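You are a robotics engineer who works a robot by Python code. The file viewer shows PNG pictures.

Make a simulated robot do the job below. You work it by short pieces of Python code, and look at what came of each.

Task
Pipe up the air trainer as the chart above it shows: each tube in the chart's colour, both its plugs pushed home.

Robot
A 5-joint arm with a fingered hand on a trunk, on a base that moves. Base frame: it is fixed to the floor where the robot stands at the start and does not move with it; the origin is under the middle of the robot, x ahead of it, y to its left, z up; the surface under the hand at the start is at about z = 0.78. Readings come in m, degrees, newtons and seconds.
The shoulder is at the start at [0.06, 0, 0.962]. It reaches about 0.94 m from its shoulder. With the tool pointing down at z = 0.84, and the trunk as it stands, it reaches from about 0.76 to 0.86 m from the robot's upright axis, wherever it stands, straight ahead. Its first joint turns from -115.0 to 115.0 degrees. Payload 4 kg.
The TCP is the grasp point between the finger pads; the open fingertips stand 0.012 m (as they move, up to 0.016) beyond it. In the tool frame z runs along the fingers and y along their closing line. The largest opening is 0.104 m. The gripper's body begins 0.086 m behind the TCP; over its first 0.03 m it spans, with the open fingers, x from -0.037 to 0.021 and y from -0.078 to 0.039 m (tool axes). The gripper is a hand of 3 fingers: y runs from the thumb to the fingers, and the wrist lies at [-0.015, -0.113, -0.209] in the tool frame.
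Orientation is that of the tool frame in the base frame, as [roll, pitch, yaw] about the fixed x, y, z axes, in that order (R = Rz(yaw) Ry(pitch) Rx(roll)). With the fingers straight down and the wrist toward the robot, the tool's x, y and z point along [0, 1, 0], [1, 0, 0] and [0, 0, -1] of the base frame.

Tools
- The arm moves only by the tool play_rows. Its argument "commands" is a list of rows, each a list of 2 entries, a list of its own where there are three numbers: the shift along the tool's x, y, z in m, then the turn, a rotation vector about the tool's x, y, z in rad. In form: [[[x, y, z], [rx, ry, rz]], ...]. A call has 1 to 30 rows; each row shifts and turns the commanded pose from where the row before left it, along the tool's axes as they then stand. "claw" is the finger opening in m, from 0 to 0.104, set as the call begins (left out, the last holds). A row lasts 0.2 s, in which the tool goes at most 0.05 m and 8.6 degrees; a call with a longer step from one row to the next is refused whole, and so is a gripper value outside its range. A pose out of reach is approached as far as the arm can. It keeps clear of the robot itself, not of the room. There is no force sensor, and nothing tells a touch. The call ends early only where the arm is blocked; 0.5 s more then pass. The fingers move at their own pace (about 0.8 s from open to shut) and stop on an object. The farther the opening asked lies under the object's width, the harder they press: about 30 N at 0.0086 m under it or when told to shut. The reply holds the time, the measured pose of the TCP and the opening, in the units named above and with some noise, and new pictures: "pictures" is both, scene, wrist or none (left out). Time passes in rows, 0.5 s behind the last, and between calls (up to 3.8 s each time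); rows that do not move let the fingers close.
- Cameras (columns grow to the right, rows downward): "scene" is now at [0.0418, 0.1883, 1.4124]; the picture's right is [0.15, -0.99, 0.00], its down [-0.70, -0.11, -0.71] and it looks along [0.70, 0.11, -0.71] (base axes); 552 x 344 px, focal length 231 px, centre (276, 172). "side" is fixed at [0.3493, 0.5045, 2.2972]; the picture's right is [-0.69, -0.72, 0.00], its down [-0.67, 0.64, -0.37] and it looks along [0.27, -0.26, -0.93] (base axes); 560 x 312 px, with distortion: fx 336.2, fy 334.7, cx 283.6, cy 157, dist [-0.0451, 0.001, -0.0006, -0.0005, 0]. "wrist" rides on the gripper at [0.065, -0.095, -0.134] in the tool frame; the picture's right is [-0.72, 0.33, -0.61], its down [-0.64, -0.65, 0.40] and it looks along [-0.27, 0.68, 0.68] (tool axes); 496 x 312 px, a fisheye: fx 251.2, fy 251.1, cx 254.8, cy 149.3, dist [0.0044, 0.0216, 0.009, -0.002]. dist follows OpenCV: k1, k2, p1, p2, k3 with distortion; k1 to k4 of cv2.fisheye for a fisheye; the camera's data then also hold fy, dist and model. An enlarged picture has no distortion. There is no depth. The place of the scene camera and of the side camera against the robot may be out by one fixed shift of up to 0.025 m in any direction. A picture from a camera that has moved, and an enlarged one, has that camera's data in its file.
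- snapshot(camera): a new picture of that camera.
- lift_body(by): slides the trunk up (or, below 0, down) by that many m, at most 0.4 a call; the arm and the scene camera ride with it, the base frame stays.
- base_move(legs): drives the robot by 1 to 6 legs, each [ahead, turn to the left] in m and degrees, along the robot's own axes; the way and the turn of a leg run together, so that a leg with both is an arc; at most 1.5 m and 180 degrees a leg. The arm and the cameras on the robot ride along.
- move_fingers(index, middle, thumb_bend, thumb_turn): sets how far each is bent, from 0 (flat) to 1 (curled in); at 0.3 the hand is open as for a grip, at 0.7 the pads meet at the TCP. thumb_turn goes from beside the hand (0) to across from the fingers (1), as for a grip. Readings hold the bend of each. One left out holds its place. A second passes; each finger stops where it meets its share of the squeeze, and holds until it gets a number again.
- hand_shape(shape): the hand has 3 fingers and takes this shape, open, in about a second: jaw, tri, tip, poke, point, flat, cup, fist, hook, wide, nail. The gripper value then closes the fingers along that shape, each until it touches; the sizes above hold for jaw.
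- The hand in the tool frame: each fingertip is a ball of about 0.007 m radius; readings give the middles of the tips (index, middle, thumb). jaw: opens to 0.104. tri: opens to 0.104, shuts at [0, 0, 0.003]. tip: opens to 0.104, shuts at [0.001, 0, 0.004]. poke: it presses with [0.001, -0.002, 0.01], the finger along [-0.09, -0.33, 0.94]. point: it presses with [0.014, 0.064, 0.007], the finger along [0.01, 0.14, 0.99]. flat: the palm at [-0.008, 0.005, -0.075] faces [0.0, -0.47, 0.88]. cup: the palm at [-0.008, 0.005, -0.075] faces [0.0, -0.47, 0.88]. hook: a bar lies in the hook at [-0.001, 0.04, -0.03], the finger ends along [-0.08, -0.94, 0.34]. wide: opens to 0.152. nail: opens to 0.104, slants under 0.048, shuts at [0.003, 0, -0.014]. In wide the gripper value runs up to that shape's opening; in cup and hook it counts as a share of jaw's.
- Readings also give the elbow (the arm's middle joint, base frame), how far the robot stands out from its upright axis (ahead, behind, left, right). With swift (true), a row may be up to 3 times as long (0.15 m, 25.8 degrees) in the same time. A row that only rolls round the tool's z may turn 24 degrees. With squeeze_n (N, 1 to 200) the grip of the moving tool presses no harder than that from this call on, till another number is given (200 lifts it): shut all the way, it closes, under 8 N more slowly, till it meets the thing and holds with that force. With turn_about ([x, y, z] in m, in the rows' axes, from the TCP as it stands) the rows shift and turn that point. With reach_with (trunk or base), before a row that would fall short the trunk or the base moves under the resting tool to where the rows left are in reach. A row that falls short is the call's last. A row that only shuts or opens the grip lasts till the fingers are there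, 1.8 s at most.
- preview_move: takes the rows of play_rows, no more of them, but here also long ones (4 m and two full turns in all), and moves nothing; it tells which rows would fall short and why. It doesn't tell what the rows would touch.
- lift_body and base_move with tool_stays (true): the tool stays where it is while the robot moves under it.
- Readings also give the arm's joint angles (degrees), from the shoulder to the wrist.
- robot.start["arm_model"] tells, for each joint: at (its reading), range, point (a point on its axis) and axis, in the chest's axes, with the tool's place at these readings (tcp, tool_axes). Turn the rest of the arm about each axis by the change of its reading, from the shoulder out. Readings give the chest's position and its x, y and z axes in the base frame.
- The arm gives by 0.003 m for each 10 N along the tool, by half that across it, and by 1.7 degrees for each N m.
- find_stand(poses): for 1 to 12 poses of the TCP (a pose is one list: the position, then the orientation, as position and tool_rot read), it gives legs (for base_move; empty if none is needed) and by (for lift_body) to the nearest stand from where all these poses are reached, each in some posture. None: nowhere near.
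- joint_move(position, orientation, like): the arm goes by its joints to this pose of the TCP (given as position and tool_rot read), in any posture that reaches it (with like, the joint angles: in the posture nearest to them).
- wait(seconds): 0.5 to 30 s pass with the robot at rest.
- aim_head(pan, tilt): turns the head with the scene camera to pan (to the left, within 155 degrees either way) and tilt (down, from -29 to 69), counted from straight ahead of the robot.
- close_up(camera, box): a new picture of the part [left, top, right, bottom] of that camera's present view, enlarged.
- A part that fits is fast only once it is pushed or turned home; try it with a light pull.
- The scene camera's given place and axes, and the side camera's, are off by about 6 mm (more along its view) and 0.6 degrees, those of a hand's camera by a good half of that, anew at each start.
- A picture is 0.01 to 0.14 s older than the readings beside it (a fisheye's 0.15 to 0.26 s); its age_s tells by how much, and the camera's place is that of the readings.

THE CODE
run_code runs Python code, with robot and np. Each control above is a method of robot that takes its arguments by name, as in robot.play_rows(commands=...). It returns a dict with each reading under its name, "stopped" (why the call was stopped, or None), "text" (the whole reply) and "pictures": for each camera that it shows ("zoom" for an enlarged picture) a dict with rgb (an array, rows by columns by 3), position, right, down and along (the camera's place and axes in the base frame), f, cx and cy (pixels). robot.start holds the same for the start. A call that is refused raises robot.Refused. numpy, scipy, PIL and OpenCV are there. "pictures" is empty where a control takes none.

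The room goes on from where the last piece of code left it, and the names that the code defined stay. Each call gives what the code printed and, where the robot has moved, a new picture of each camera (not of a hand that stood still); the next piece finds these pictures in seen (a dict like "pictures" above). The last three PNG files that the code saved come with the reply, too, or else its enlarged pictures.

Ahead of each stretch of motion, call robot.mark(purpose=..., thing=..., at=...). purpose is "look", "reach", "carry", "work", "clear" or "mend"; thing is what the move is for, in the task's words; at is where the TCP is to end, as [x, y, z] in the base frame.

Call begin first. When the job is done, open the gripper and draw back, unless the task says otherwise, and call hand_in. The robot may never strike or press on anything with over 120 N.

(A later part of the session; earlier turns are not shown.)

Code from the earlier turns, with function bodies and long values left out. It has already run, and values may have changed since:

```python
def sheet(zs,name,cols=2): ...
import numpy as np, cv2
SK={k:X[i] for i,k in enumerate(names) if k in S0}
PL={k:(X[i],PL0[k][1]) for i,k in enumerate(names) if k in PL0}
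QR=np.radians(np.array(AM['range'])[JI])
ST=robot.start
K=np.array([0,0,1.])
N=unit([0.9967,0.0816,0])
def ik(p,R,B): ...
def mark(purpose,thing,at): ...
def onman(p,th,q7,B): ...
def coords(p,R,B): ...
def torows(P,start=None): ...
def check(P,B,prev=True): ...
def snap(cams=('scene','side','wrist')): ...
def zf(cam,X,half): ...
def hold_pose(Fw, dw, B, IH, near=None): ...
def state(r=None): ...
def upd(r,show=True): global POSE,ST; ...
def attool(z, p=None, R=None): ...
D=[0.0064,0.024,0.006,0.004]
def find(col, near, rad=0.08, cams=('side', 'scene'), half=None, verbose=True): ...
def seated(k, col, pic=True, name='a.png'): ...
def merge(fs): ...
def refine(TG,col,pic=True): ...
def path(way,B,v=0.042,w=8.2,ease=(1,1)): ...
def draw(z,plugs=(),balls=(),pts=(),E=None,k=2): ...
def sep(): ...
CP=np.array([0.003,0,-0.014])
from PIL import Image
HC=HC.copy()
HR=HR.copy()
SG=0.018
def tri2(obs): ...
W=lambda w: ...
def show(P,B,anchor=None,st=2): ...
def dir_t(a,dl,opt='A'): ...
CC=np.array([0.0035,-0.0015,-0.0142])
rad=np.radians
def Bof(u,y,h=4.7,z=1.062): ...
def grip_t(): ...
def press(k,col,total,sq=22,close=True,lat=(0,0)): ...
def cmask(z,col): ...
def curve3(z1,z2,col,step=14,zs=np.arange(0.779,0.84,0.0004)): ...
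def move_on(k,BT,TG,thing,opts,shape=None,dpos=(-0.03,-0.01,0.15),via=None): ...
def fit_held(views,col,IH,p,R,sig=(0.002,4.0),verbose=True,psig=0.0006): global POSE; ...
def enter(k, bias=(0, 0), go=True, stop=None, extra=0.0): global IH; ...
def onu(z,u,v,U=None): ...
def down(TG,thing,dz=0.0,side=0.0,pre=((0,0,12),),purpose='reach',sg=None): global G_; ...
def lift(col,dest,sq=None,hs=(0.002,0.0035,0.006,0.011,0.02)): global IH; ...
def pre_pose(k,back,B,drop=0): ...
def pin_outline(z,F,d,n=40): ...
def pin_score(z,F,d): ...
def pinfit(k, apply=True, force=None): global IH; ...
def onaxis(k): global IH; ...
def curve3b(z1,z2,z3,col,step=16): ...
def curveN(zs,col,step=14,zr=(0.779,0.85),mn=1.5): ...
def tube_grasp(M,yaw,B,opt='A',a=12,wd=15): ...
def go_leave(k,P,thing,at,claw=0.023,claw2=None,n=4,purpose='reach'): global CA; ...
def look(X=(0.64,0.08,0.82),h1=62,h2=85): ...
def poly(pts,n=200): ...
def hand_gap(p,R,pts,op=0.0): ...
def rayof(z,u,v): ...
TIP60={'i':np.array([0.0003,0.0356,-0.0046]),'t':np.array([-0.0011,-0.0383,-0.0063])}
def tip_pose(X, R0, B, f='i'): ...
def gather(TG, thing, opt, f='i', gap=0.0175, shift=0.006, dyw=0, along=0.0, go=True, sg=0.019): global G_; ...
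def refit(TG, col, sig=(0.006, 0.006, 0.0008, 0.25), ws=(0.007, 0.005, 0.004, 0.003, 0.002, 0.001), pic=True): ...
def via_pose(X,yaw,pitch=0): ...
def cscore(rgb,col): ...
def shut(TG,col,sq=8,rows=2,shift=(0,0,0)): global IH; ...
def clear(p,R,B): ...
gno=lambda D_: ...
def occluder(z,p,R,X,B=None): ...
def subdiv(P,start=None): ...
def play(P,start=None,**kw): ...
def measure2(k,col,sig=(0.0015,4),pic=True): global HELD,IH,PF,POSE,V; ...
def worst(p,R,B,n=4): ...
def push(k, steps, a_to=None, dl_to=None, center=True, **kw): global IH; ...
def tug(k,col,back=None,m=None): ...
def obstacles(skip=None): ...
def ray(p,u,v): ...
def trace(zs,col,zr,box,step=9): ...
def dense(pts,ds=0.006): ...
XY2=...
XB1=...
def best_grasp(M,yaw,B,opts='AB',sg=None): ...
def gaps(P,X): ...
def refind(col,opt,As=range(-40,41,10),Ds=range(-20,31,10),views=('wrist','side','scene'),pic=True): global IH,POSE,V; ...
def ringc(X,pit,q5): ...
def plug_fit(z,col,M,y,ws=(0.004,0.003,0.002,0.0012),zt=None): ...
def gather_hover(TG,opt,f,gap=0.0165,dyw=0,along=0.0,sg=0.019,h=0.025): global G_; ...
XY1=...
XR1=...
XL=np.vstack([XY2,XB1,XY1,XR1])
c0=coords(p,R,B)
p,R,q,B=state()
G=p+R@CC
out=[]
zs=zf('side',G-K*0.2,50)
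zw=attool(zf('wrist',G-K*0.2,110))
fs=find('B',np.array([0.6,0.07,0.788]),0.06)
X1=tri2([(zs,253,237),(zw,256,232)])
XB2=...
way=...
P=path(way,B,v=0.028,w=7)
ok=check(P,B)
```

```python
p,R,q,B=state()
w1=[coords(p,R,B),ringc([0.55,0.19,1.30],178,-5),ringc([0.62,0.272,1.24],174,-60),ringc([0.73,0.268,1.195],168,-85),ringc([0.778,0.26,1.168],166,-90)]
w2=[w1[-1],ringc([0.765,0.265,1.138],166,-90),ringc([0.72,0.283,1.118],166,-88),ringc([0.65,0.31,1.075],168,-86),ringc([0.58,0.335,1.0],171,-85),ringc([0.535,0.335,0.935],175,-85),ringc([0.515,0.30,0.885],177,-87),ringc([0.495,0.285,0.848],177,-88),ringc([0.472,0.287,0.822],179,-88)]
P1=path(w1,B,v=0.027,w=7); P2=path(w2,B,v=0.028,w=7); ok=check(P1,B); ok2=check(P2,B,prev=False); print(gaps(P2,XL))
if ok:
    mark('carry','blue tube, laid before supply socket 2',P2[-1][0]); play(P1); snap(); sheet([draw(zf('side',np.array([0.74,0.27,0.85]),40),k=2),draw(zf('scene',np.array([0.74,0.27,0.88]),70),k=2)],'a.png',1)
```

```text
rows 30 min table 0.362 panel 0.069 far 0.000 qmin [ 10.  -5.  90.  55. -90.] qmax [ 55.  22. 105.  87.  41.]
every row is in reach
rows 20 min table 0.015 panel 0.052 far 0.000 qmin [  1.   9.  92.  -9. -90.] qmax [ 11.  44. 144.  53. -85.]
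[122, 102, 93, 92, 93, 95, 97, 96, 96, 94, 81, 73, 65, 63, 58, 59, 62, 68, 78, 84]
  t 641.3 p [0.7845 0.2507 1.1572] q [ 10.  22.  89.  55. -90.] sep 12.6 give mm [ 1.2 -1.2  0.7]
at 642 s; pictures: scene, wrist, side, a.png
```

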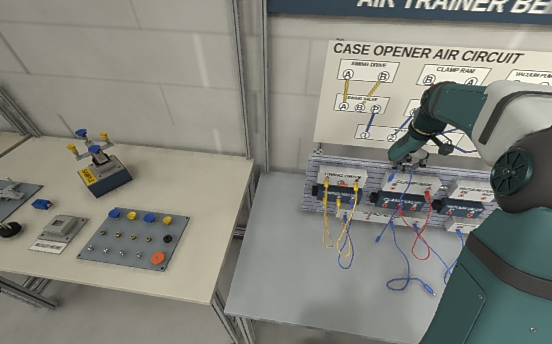

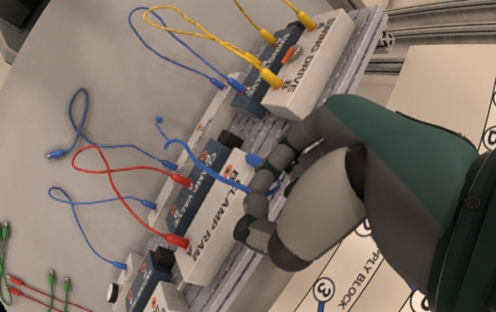

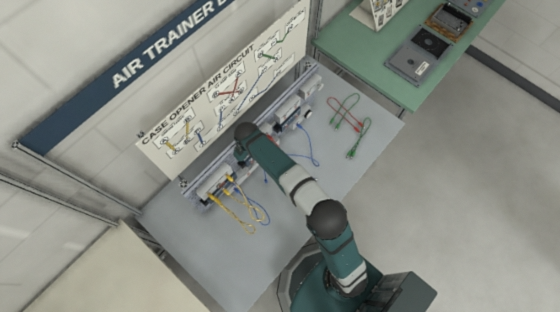

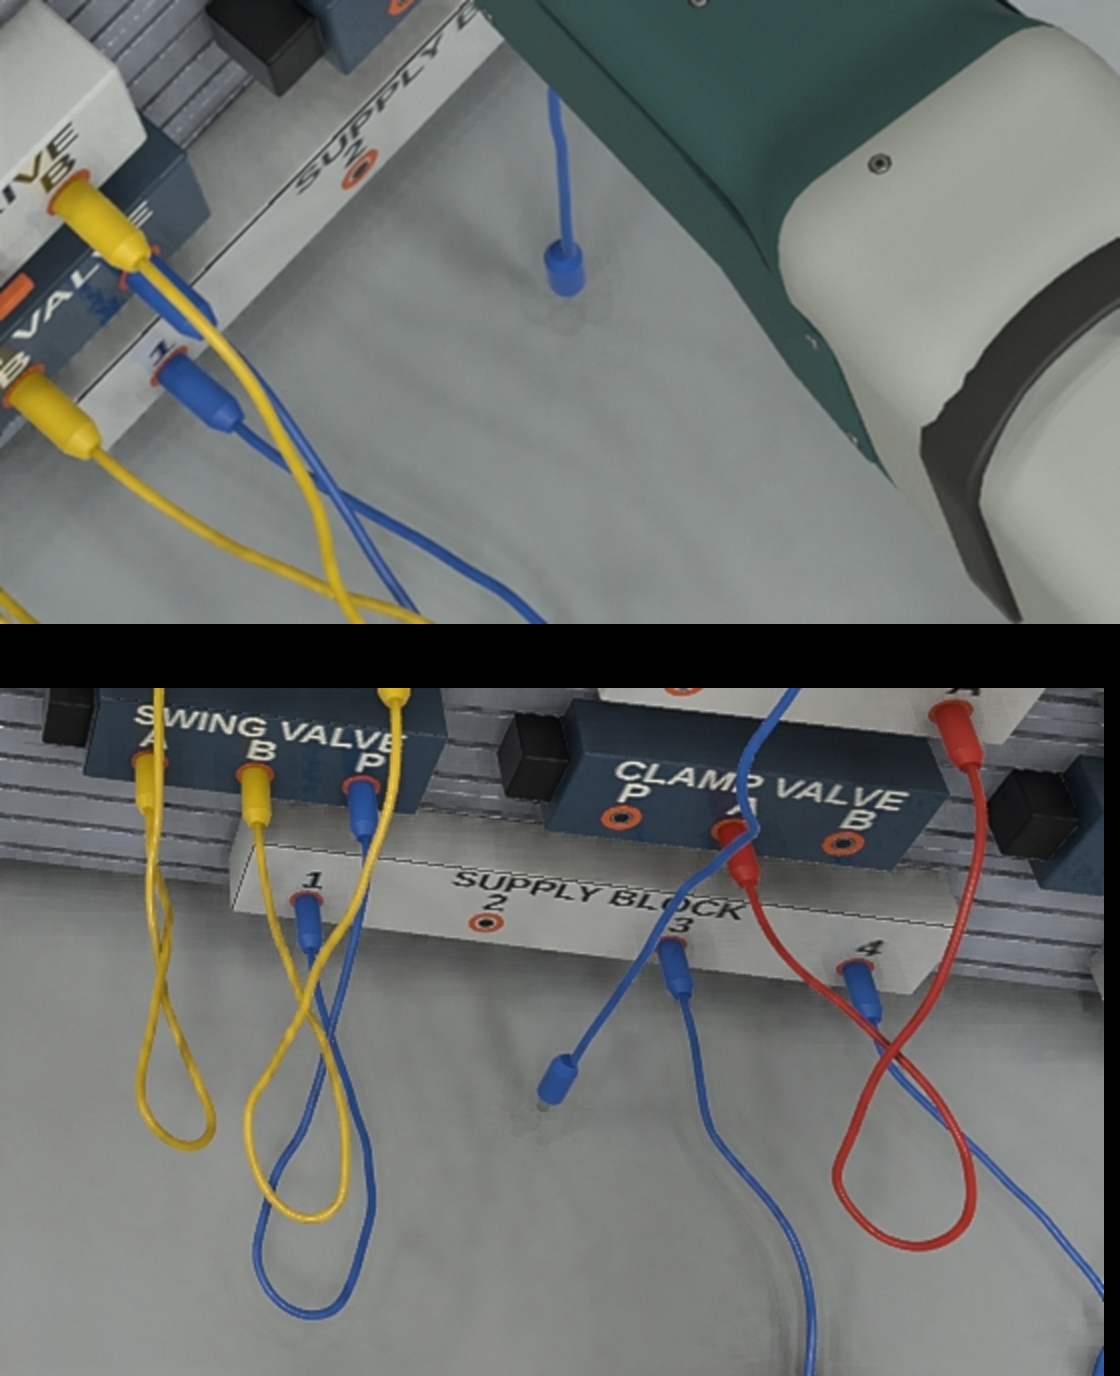

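```python
w2=[w1[-1],ringc([0.77,0.262,1.147],166,-90),ringc([0.72,0.278,1.137],166,-88),ringc([0.65,0.302,1.11],169,-86),ringc([0.58,0.328,1.045],174,-85),ringc([0.53,0.342,0.96],178,-85),ringc([0.51,0.31,0.895],178,-87),ringc([0.492,0.287,0.85],178,-88),ringc([0.47,0.285,0.822],180,-88)]
P2=path(w2,B,v=0.028,w=7); ok=check(P2,B); print(gaps(P2,XL))
if ok:
    play(P2,start=P1[-1]); look((0.60,0.28,0.80),48,75)
```

```text
rows 21 min table 0.015 panel 0.060 far 0.000 qmin [ -1.   6.  91.  -8. -90.] qmax [ 12.  44. 144.  53. -85.]
every row is in reach
[122, 109, 108, 111, 116, 121, 124, 124, 124, 123, 113, 102, 90, 80, 75, 67, 65, 67, 70, 80, 85]
  t 650.4 p [0.4726 0.2796 0.8105] q [ 11.  43. 144.  -7. -87.] sep 12.6 give mm [1.  2.5 1. ]
at 650 s; pictures: scene, wrist, side, a.png, b.png, c.png
```

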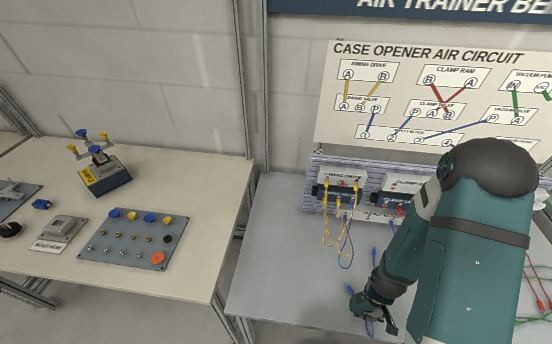

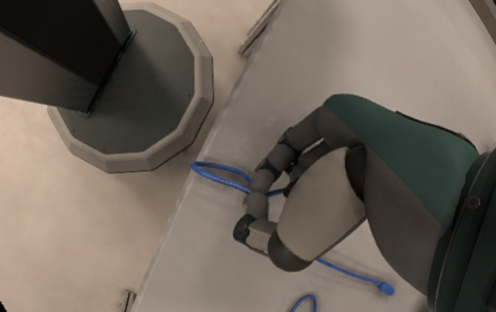

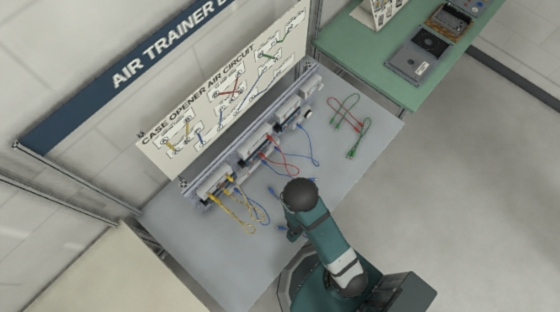

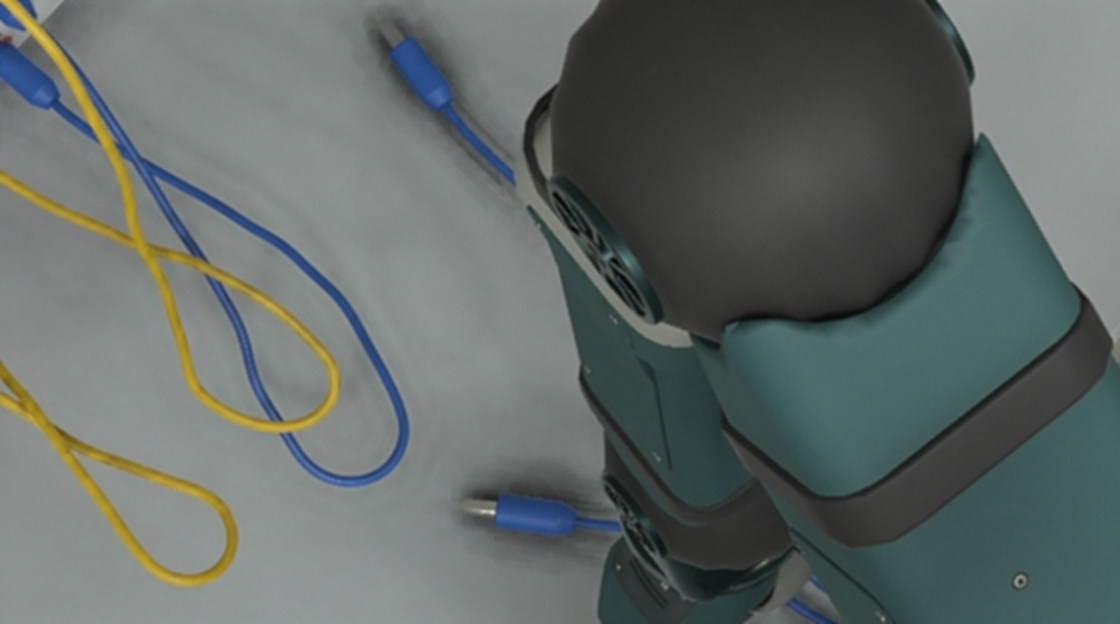

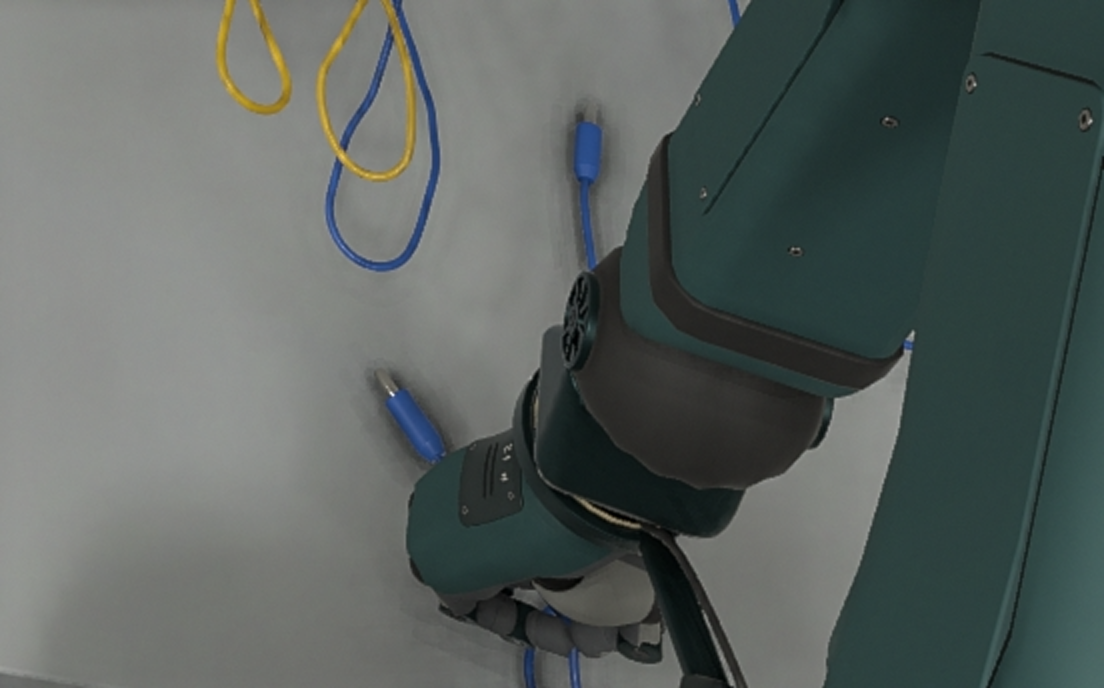

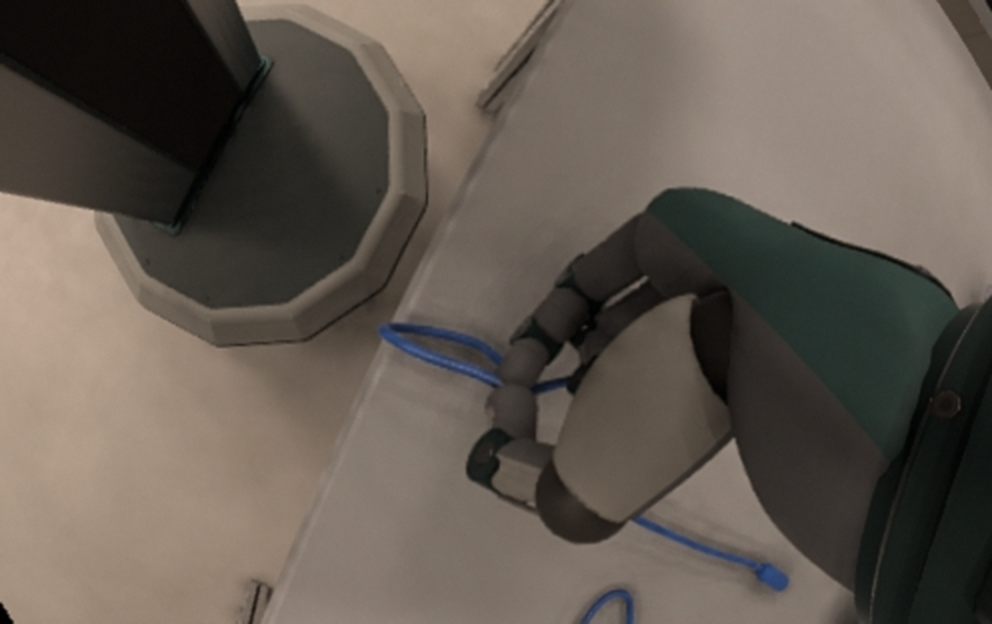

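```python
PL['B3a']=merge(find('B',np.array([0.69,0.265,0.788]),0.04)); PL['B3c']=merge(find('B',np.array([0.545,0.335,0.788]),0.04))
XS4=dense([SK['S4']-N*0.03,(0.77,0.085,0.825),(0.71,0.045,0.81),(0.655,0.0,0.795),(0.625,-0.005,0.787),(0.635,0.015,0.785),(0.68,0.0,0.79),(0.76,-0.04,0.82),SK['PG']-N*0.03])
B=state()[3]; BR=Bof(0.23,0.0,z=B[2]); XL=np.vstack([XY2,XB1,XY1,XR1])
for Bx,nm in ((B,'left'),(BR,'right')):
    for k,opt in (('VVP','A'),('VVP','B'),('S2','A'),('S2','B'),('CVP','A'),('CVB','B')):
        n=dir_t(30,0,opt); p_,R_=hold_pose(SK[k],N,Bx,(CC+n*0.0185,n)); print(nm,k,opt,np.degrees(ik(p_,R_,Bx)[0]).round(0),'clear %.4f'%clear(p_,R_,Bx)[1],'loops',np.round(hand_gap(p_,R_,XL),3))
for M_,y_ in (([0.57,0.065,0.788],-88),([0.59,0.065,0.788],-88),([0.59,0.065,0.788],-100)):
    g=best_grasp(np.array(M_),rad(y_),B,'A',0.019); print(M_,round(g[0],1),g[2].round(0),np.degrees(g[5]).round(0),np.round(hand_gap(g[3],g[4],XR1),3),np.round(hand_gap(g[3],g[4],XS4),3))
for M_,y_ in ((PL['B3a'][0],np.degrees(PL['B3a'][1])),([0.555,0.35,0.788],10),([0.60,0.35,0.788],10),([0.54,0.20,0.788],-8)):
    g=best_grasp(np.array(M_),rad(y_),BR,'A',0.019); print(M_,round(g[0],1),g[2].round(0),np.degrees(g[5]).round(0),np.round(hand_gap(g[3],g[4],XL),3))
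```

```text
found B side [0.7085 0.2515 0.788 ] yaw -7.4 good edges 102
  found B scene [0.7085 0.2511 0.788 ] yaw -7.4 good edges 111
  found B side [0.5521 0.3391 0.788 ] yaw 38.3 good edges 97
  found B scene [0.5527 0.3385 0.788 ] yaw 39.9 good edges 95
left VVP A [  30.   51.   87.   14. -143.] clear 0.0034 loops [ 0.032 12.   ]
left VVP B [36. 51. 88. 12. 69.] clear 0.0131 loops [ 0.084 13.   ]
left S2 A [   7.   54.  101.    1. -117.] clear 0.0033 loops [ 0.01 12.  ]
left S2 B [ 13.  54. 106.  -4.  94.] clear 0.0039 loops [ 0.04 12.  ]
left CVP A [  10.   42.  104.   10. -121.] clear 0.0033 loops [0.031 1.   ]
left CVB B [ 26.  44. 101.   8.  80.] clear 0.0008 loops [-0.007 12.   ]
right VVP A [  -1.   38.  111.    8. -109.] clear 0.0034 loops [ 0.049 11.   ]
right VVP B [  5.  37. 117.   3. 103.] clear 0.0136 loops [0.099 6.   ]
right S2 A [-26.  56.  95.   2. -81.] clear 0.0033 loops [0.021 3.   ]
right S2 B [-23.  55. 104.  -5. 134.] clear 0.0039 loops [ 0.025 12.   ]
right CVP A [-23.  42. 102.  10. -84.] clear 0.0033 loops [0.022 5.   ]
right CVB B [ -9.  38. 116.   3. 119.] clear 0.0073 loops [-0.004  7.   ]
[0.57, 0.065, 0.788] 0.2 [36. -0. -3.] [ 43.  61. 131. -62. -50.] [0.06 4.  ] [0.054 9.   ]
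[0.59, 0.065, 0.788] 0.1 [35. -0. -2.] [ 41.  61. 129. -58. -49.] [0.042 4.   ] [0.047 9.   ]
[0.59, 0.065, 0.788] 1.5 [32.  1.  7.] [ 41.  60. 128. -57. -45.] [0.041 4.   ] [0.045 9.   ]
[0.7085 0.2513 0.788 ] 2.9 [ 39.  -1. -10.] [-27.  62. 123. -55. -54.] [0.037 3.   ]
[0.555, 0.35, 0.788] 1.2 [37. -1. -7.] [-50.  62. 130. -62. -52.] [0.052 9.   ]
[0.6, 0.35, 0.788] 2.8 [ 39.  -1. -10.] [-45.  62. 126. -58. -54.] [ 0.014 10.   ]
[0.54, 0.2, 0.788] 104.1 [36. -0. -4.] [-36.  68. 146. -83. -51.] [0.121 3.   ]
at 650 s; pictures: 3372_zoom.png, 3373_zoom.png, 3374_zoom.png
```

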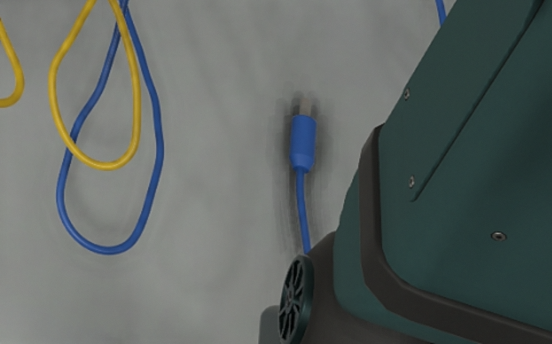

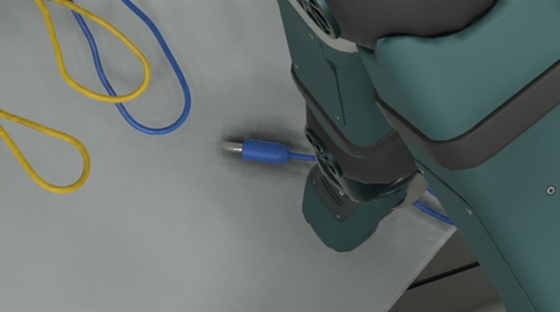

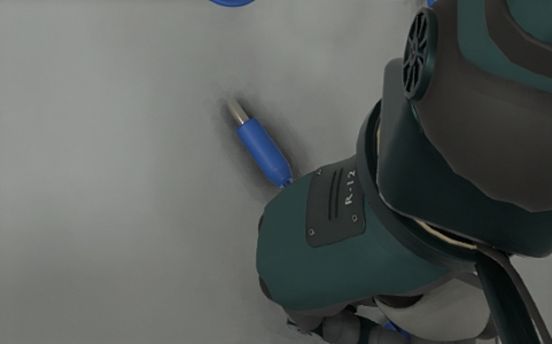

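```python
p,R,q,B=state(); c0=coords(p,R,B)
P=path([c0,ringc([0.468,0.335,0.815],179,-57)],B,v=0.02,w=7); ok=check(P,B)
if ok:
    play(P); snap(); sheet([draw(zf('side',np.array([0.56,0.31,0.8]),44),k=2),draw(zf('scene',np.array([0.56,0.31,0.8]),70),k=2)],'a.png',1)
```

```text
rows 5 min table 0.008 panel 0.228 far 0.000 qmin [  2.  44. 143. -10. -83.] qmax [ 10.  45. 144.  -8. -57.]
every row is in reach
  t 651.8 p [0.4671 0.3265 0.8025] q [  2.  45. 143.  -9. -57.] sep 12.6 give mm [ 0.2 -0.5  0.1]
at 652 s; pictures: scene, wrist, side, a.png
```

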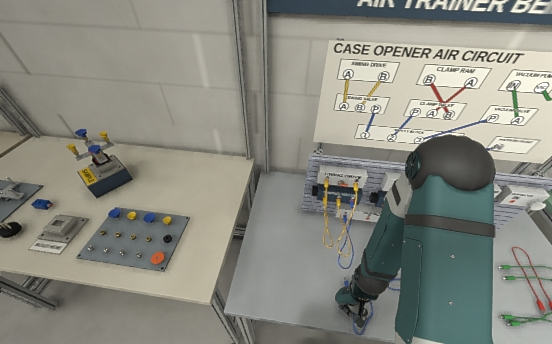

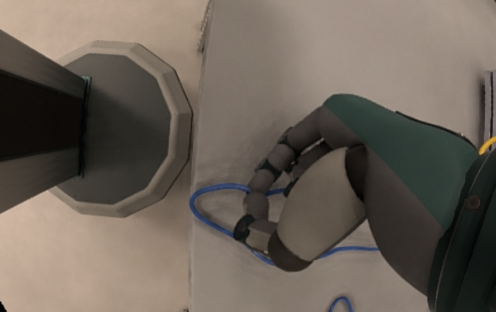

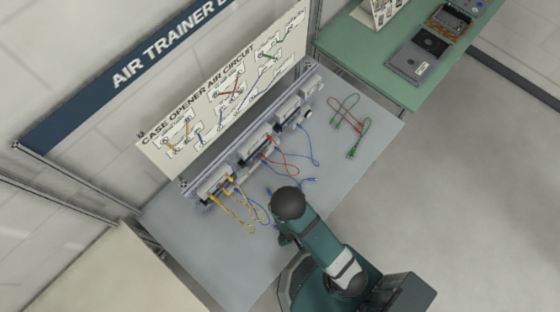

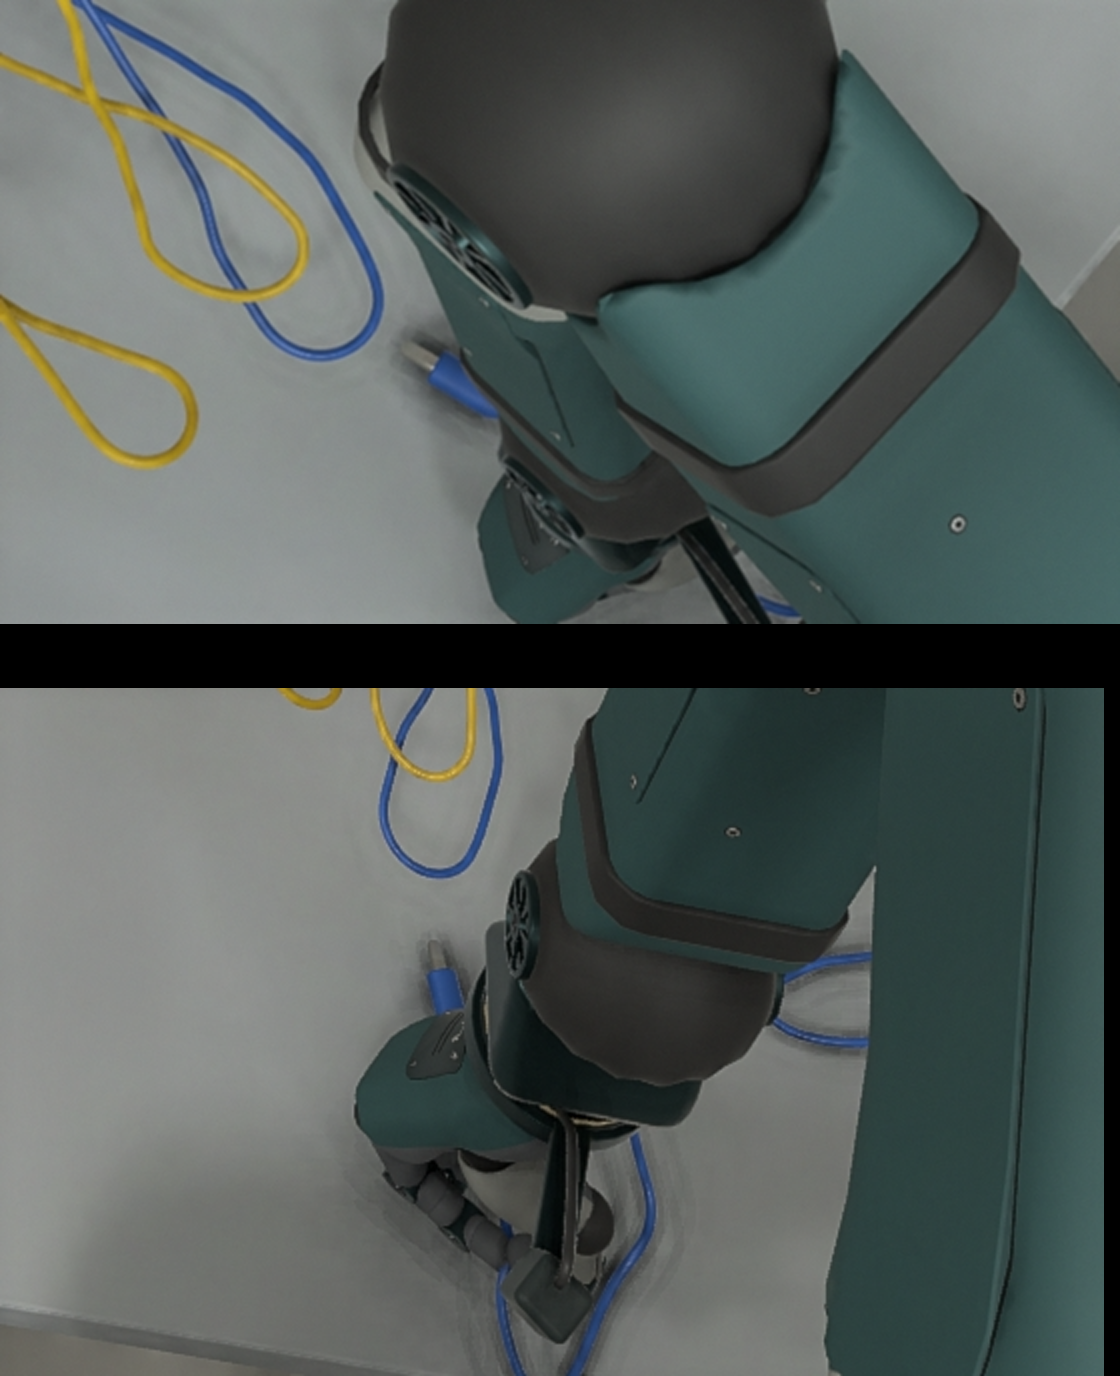

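```python
import inspect
print(CP,CC,TIP60,SG,D,QR, ST['position'], ST['grip_width'])
look((0.6,0.15,0.80),70,95)
```

```text
[ 0.003  0.    -0.014] [ 0.003  -0.0015 -0.0146] {'i': array([ 0.0003,  0.0356, -0.0046]), 't': array([-0.0011, -0.0383, -0.0063])} 0.018 [0.0064, 0.024, 0.006, 0.004] [[-1.9548  1.9548]
 [-0.3142  2.7053]
 [ 0.0349  2.5656]
 [-2.0071  2.0071]
 [-3.002   3.002 ]] [0.4666, 0.3268, 0.803] 0.0002
at 652 s; pictures: a.png, b.png, c.png
```

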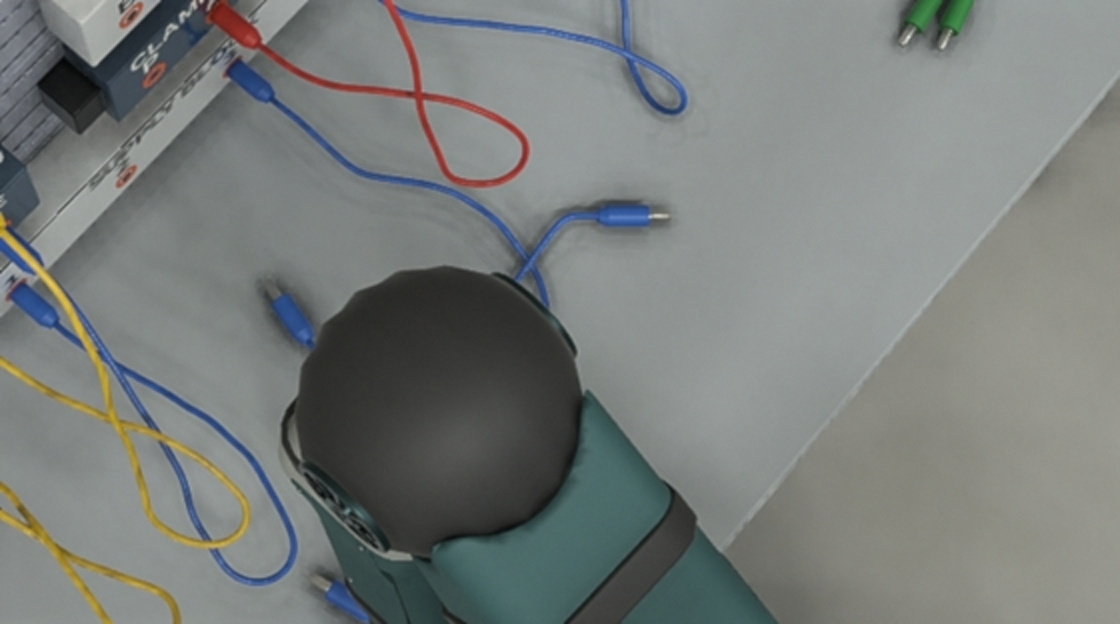

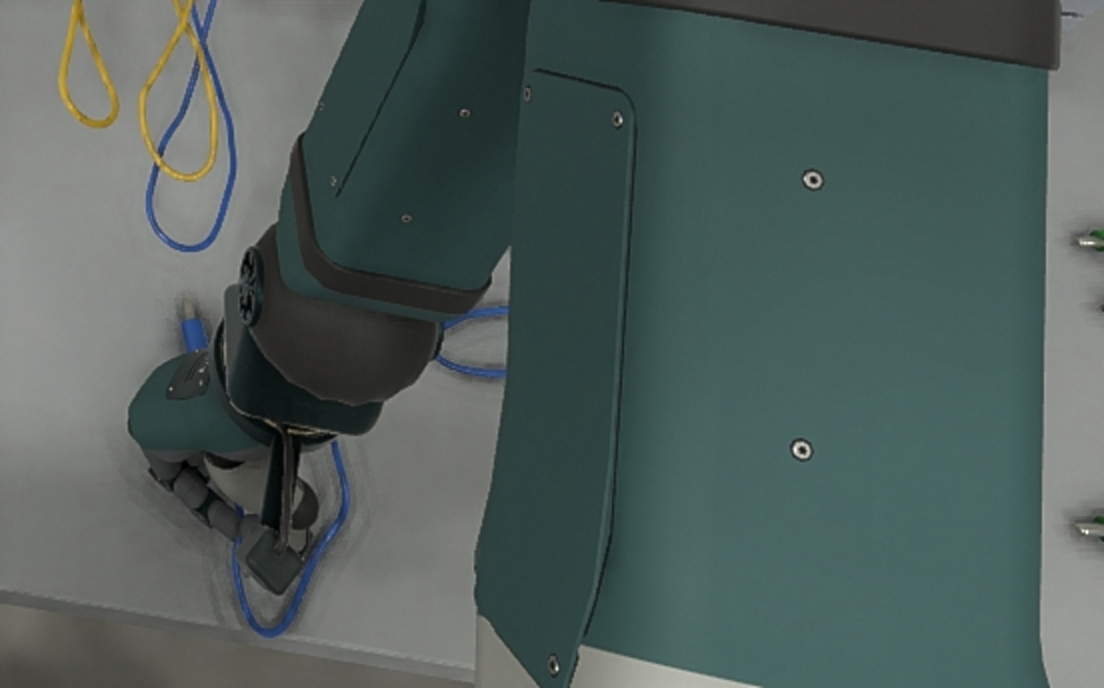

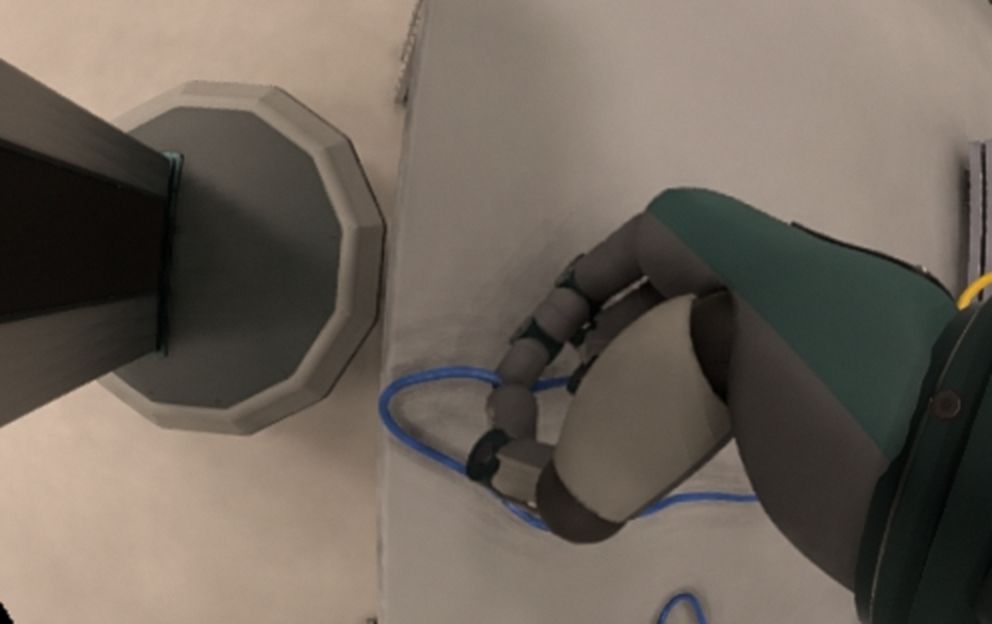

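```python
fs=find('B',np.array([0.619,0.079,0.788]),rad=0.03,cams=('side',)); TG=merge(fs); print(TG[0],np.degrees(TG[1]))
p,R,q,B=state(); print(coords(p,R,B)[:3],np.degrees(coords(p,R,B)[3:]))
for dyw in (35,40,45,50):
    c=gather_hover(TG,'A','i',dyw=dyw,along=-0.008,h=0.0); pp=(c[:3],onman(c[:3],c[3],c[4],B))
    print(dyw,c[:3].round(3),np.degrees(c[3:]).round(0),[hand_gap(*pp,X) for X in (XL,XS4,XB2)], np.degrees(ik(*pp,B)[0]).round(0), 'tips',(pp[0]+pp[1]@TIP60['i']).round(4),(pp[0]+pp[1]@TIP60['t']).round(4))
print(XB2[::4].round(3)); print(XS4[::4].round(3))
print(HC,HR)
```

```text
found B side [0.6188 0.0789 0.788 ] yaw -134.1 good edges 102
[0.6188 0.0789 0.788 ] -134.06449608468353
[0.4671 0.3265 0.8025] [179.2302 -57.2866]
  grasp [31.   1.1 10.7]
35 [0.603 0.073 0.786] [132. -47.] [(np.float64(0.024134260894083825), 4), (np.float64(0.061075165610828916), 0), (np.float64(0.005375641710872415), 2)] [ 39.  58. 129. -55. -47.] tips [0.639  0.0761 0.79  ] [0.5651 0.0745 0.7924]
  grasp [32.1  0.7  6.9]
40 [0.603 0.072 0.787] [132. -49.] [(np.float64(0.024839156821033763), 4), (np.float64(0.06089046941552262), 0), (np.float64(0.005117126385636583), 2)] [ 39.  59. 129. -56. -49.] tips [0.639  0.0761 0.79  ] [0.5652 0.0731 0.793 ]
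  grasp [33.2  0.3  3. ]
45 [0.604 0.071 0.787] [132. -50.] [(np.float64(0.025574026293291224), 4), (np.float64(0.060713218403956576), 0), (np.float64(0.004870383932567604), 2)] [ 39.  59. 129. -56. -50.] tips [0.639  0.0761 0.79  ] [0.5653 0.0718 0.7936]
  grasp [34.5 -0.1 -0.8]
50 [0.604 0.07  0.787] [131. -52.] [(np.float64(0.026538377012060792), 10), (np.float64(0.06051994099695286), 0), (np.float64(0.004578456015502646), 2)] [ 39.  59. 129. -57. -52.] tips [0.639  0.0761 0.79  ] [0.5654 0.0704 0.7942]
[[0.802 0.19  0.839]
 [0.78  0.19  0.826]
 [0.759 0.19  0.815]
 [0.738 0.188 0.808]
 [0.719 0.172 0.804]
 [0.699 0.16  0.8  ]
 [0.676 0.157 0.794]
 [0.652 0.156 0.788]
 [0.629 0.155 0.785]
 [0.601 0.162 0.785]
 [0.585 0.175 0.785]
 [0.586 0.201 0.785]
 [0.588 0.23  0.785]
 [0.598 0.232 0.785]
 [0.621 0.219 0.785]
 [0.628 0.198 0.789]
 [0.633 0.173 0.794]
 [0.638 0.149 0.795]
 [0.643 0.125 0.792]
 [0.643 0.103 0.789]]
[[ 0.809  0.1    0.839]
 [ 0.788  0.093  0.831]
 [ 0.767  0.084  0.824]
 [ 0.747  0.072  0.819]
 [ 0.728  0.058  0.814]
 [ 0.709  0.044  0.81 ]
 [ 0.691  0.027  0.805]
 [ 0.673  0.01   0.8  ]
 [ 0.654 -0.     0.795]
 [ 0.627 -0.005  0.788]
 [ 0.632  0.013  0.785]
 [ 0.651  0.011  0.786]
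 [ 0.676  0.002  0.789]
 [ 0.697 -0.008  0.794]
 [ 0.717 -0.019  0.802]
 [ 0.737 -0.029  0.811]
 [ 0.757 -0.039  0.819]
 [ 0.779 -0.047  0.826]
 [ 0.801 -0.053  0.833]]
[[ 0.003   0.019  -0.0135]
 [ 0.0023 -0.019  -0.0135]
 [ 0.002   0.033  -0.02  ]
 [ 0.001   0.05   -0.044 ]
 [ 0.01    0.026  -0.085 ]
 [ 0.001  -0.038  -0.019 ]
 [ 0.     -0.045  -0.048 ]
 [ 0.     -0.045  -0.075 ]
 [-0.01    0.004  -0.031 ]
 [-0.013   0.033  -0.031 ]
 [-0.015   0.035  -0.075 ]
 [-0.008   0.008  -0.097 ]
 [-0.009  -0.025  -0.113 ]
 [-0.014  -0.06   -0.138 ]
 [-0.015  -0.085  -0.172 ]
 [-0.0151 -0.1134 -0.2092]
 [ 0.072  -0.102  -0.143 ]
 [ 0.035  -0.09   -0.15  ]] [0.007  0.008  0.0085 0.011  0.013  0.0085 0.012  0.018  0.009  0.0095 0.011  0.024  0.03   0.034  0.038  0.043  0.019  0.01  ]
at 652 s; pictures: 3389_zoom.png
```

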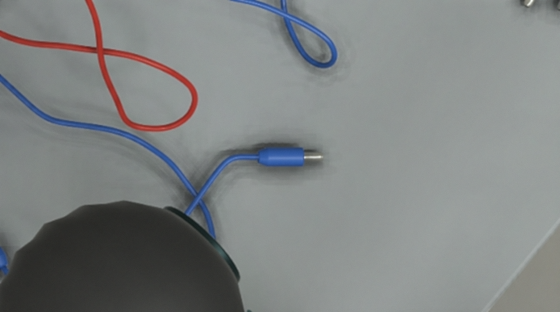

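```python
p,R,q,B=state(); c0=coords(p,R,B); ch=gather_hover(TG,'A','i',dyw=46,along=-0.008,h=0.025)
P=[(p,onman(p,c0[3],c0[4],B))]+path([c0,c0+[0,0,0.03,0,0],W([0.50,0.25,0.865,165,-55]),W([0.575,0.12,0.85,138,-51]),ch],B)
print(check(P,B)); print(gaps(P,XL)); print(gaps(P,XB2)); print(gaps(P,XS4))
mark('clear','last blue tube',P[3][0]); rows=torows(P,P[0])
upd(robot.play_rows(commands=rows[:4],claw=0.023,squeeze_n=12,pictures='none'),show=False); CA=P[3]
mark('reach','free plug of the supply 3 tube',ch[:3]); play(P[4:],claw=0.06)
TG=refine(TG,'B'); print(TG[0],np.degrees(TG[1]))
snap(); X=np.array((0.56,0.22,0.80)); sheet([draw(zf('side',X,62),k=2)],'b.png',1); sheet([draw(zf('scene',X,95),k=2)],'c.png',1)
```

```text
grasp [33.4  0.2  2.2]
rows 13 min table 0.008 panel 0.123 far 0.000 qmin [  3.  31. 132. -54. -57.] qmax [ 39.  54. 149.  -5. -50.]
would fall short: row 3, 4 (row 3: joint 3 at its end (1 is at the shoulder); short by 0.006 m and 1.0 degrees; another posture of the arm reaches the last pose; with reach_with the robot looks for a place from which the rows are in reach)
False
[64, 65, 65, 64, 67, 80, 98, 98, 67, 38, 16, 17, 24]
[142, 146, 142, 125, 109, 95, 82, 75, 72, 67, 55, 36, 28]
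[340, 343, 340, 322, 296, 267, 238, 209, 179, 145, 108, 82, 69]
  t 654.3 p [0.4776 0.3077 0.8473] q [  7.  34. 147.  -5. -56.] sep 71.5 give mm [-106.3  246.1   35.2]
  refine mm [0. 0. 0.] deg 0.0 edges 0 res nan
[0.6188 0.0789 0.788 ] -134.06449608468353
at 654 s; pictures: scene, wrist, side, a.png, b.png, c.png
```

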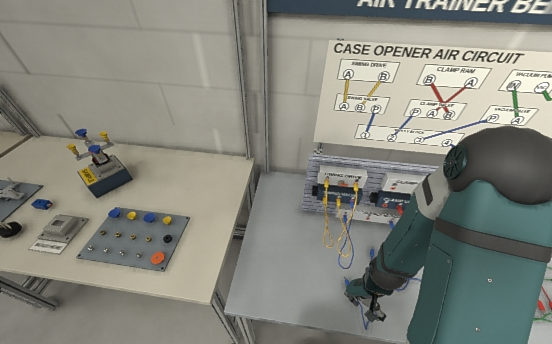

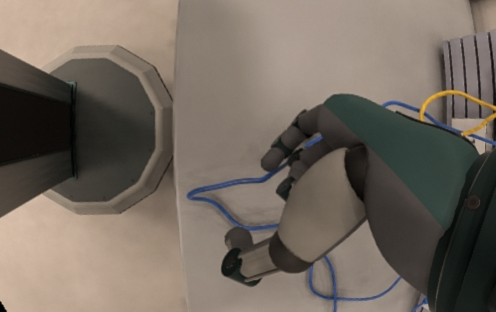

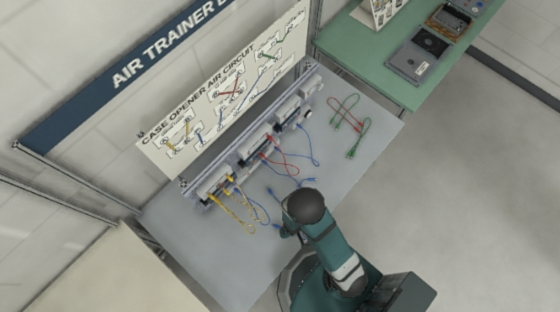

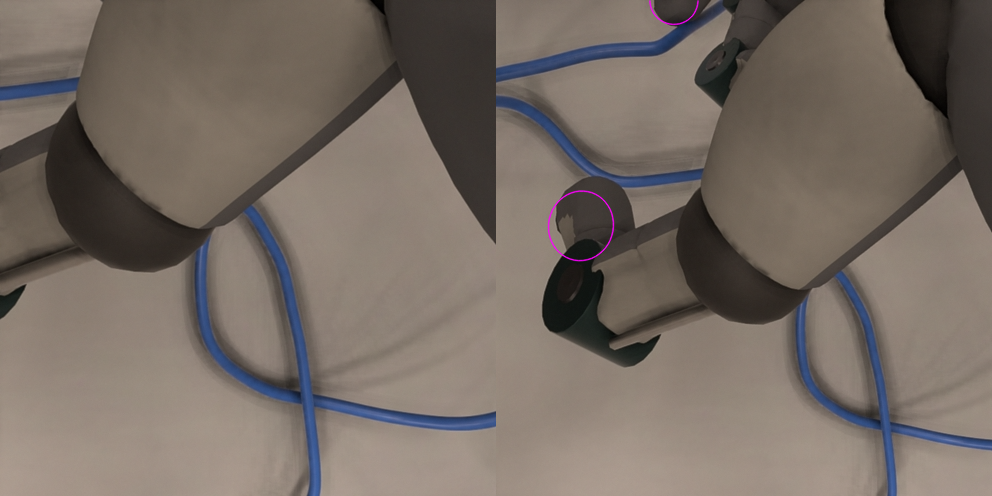

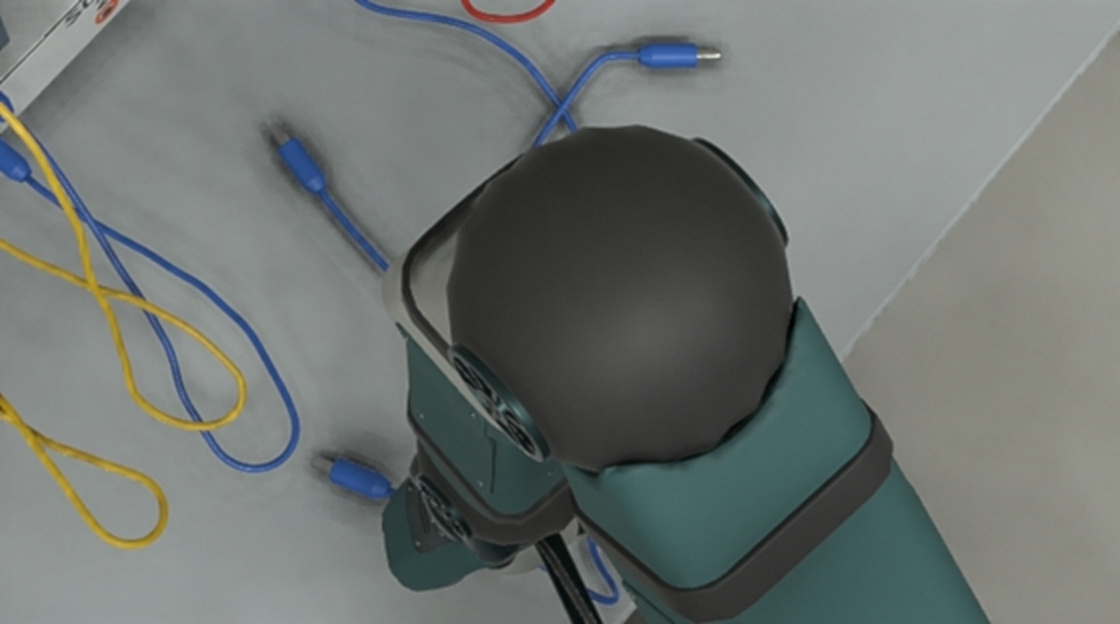

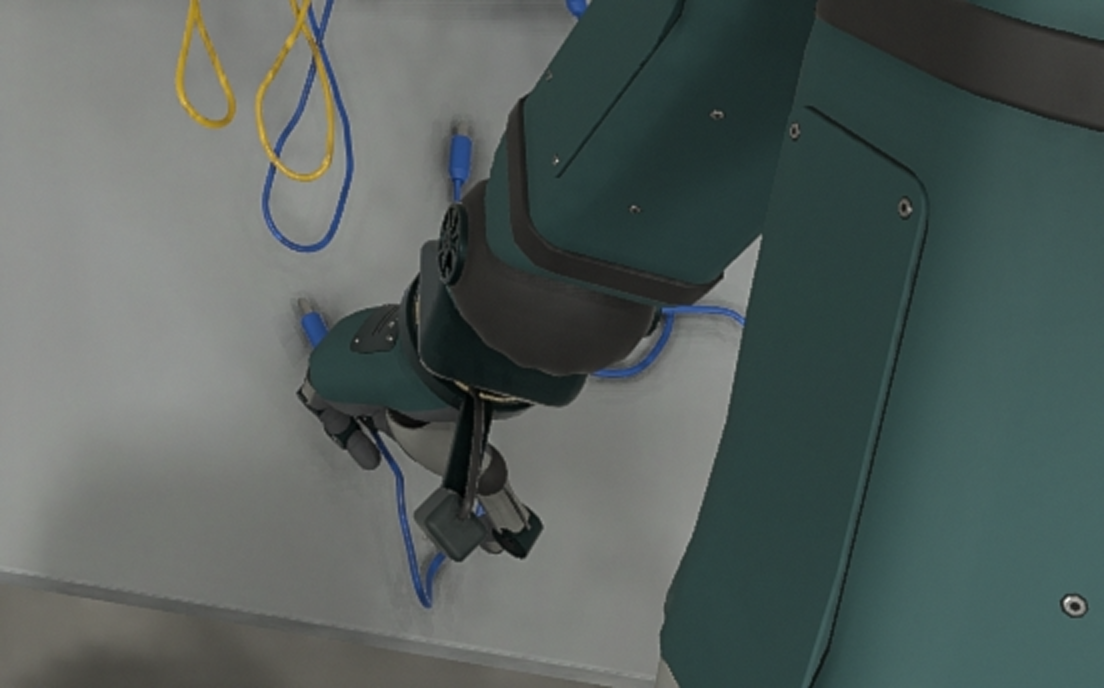

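```python
p,R,q,B=state(); c0=coords(p,R,B); print(c0[:3],np.degrees(c0[3:]))
P=path([c0,W([0.525,0.215,0.855,163,-55]),W([0.58,0.11,0.845,140,-51]),ch],B)
ok=check(P,B); print(gaps(P,XL)); print(gaps(P,XB2)); print(gaps(P,XS4))
if ok:
    mark('reach','free plug of the supply 3 tube',ch[:3]); play(P,claw=0.06)
    TG=refine(TG,'B'); print(TG[0],np.degrees(TG[1]))
    snap(); X=np.array((0.56,0.22,0.80)); sheet([draw(zf('side',X,62),k=2)],'b.png',1); sheet([draw(zf('scene',X,95),k=2)],'c.png',1)
```

```text
[0.4776 0.3077 0.8473] [176.2948 -56.6383]
rows 10 min table 0.036 panel 0.123 far 0.000 qmin [ 10.  33. 132. -54. -57.] qmax [ 39.  54. 146.  -6. -50.]
every row is in reach
[59, 60, 74, 97, 85, 57, 33, 15, 18, 24]
[120, 98, 80, 68, 64, 64, 61, 54, 36, 28]
[320, 292, 258, 224, 193, 166, 139, 107, 81, 69]
  t 656.9 p [0.6033 0.0717 0.8109] q [ 39.  54. 132. -54. -50.] sep 74.2 give mm [-0.2  0.6 -1.2]
  refine mm [ 0.3  0.9 -0.1] deg -4.1 edges 102 res 0.47
[0.6191 0.0798 0.7879] -138.16723272115274
at 657 s; pictures: scene, wrist, side, a.png, b.png, c.png
```

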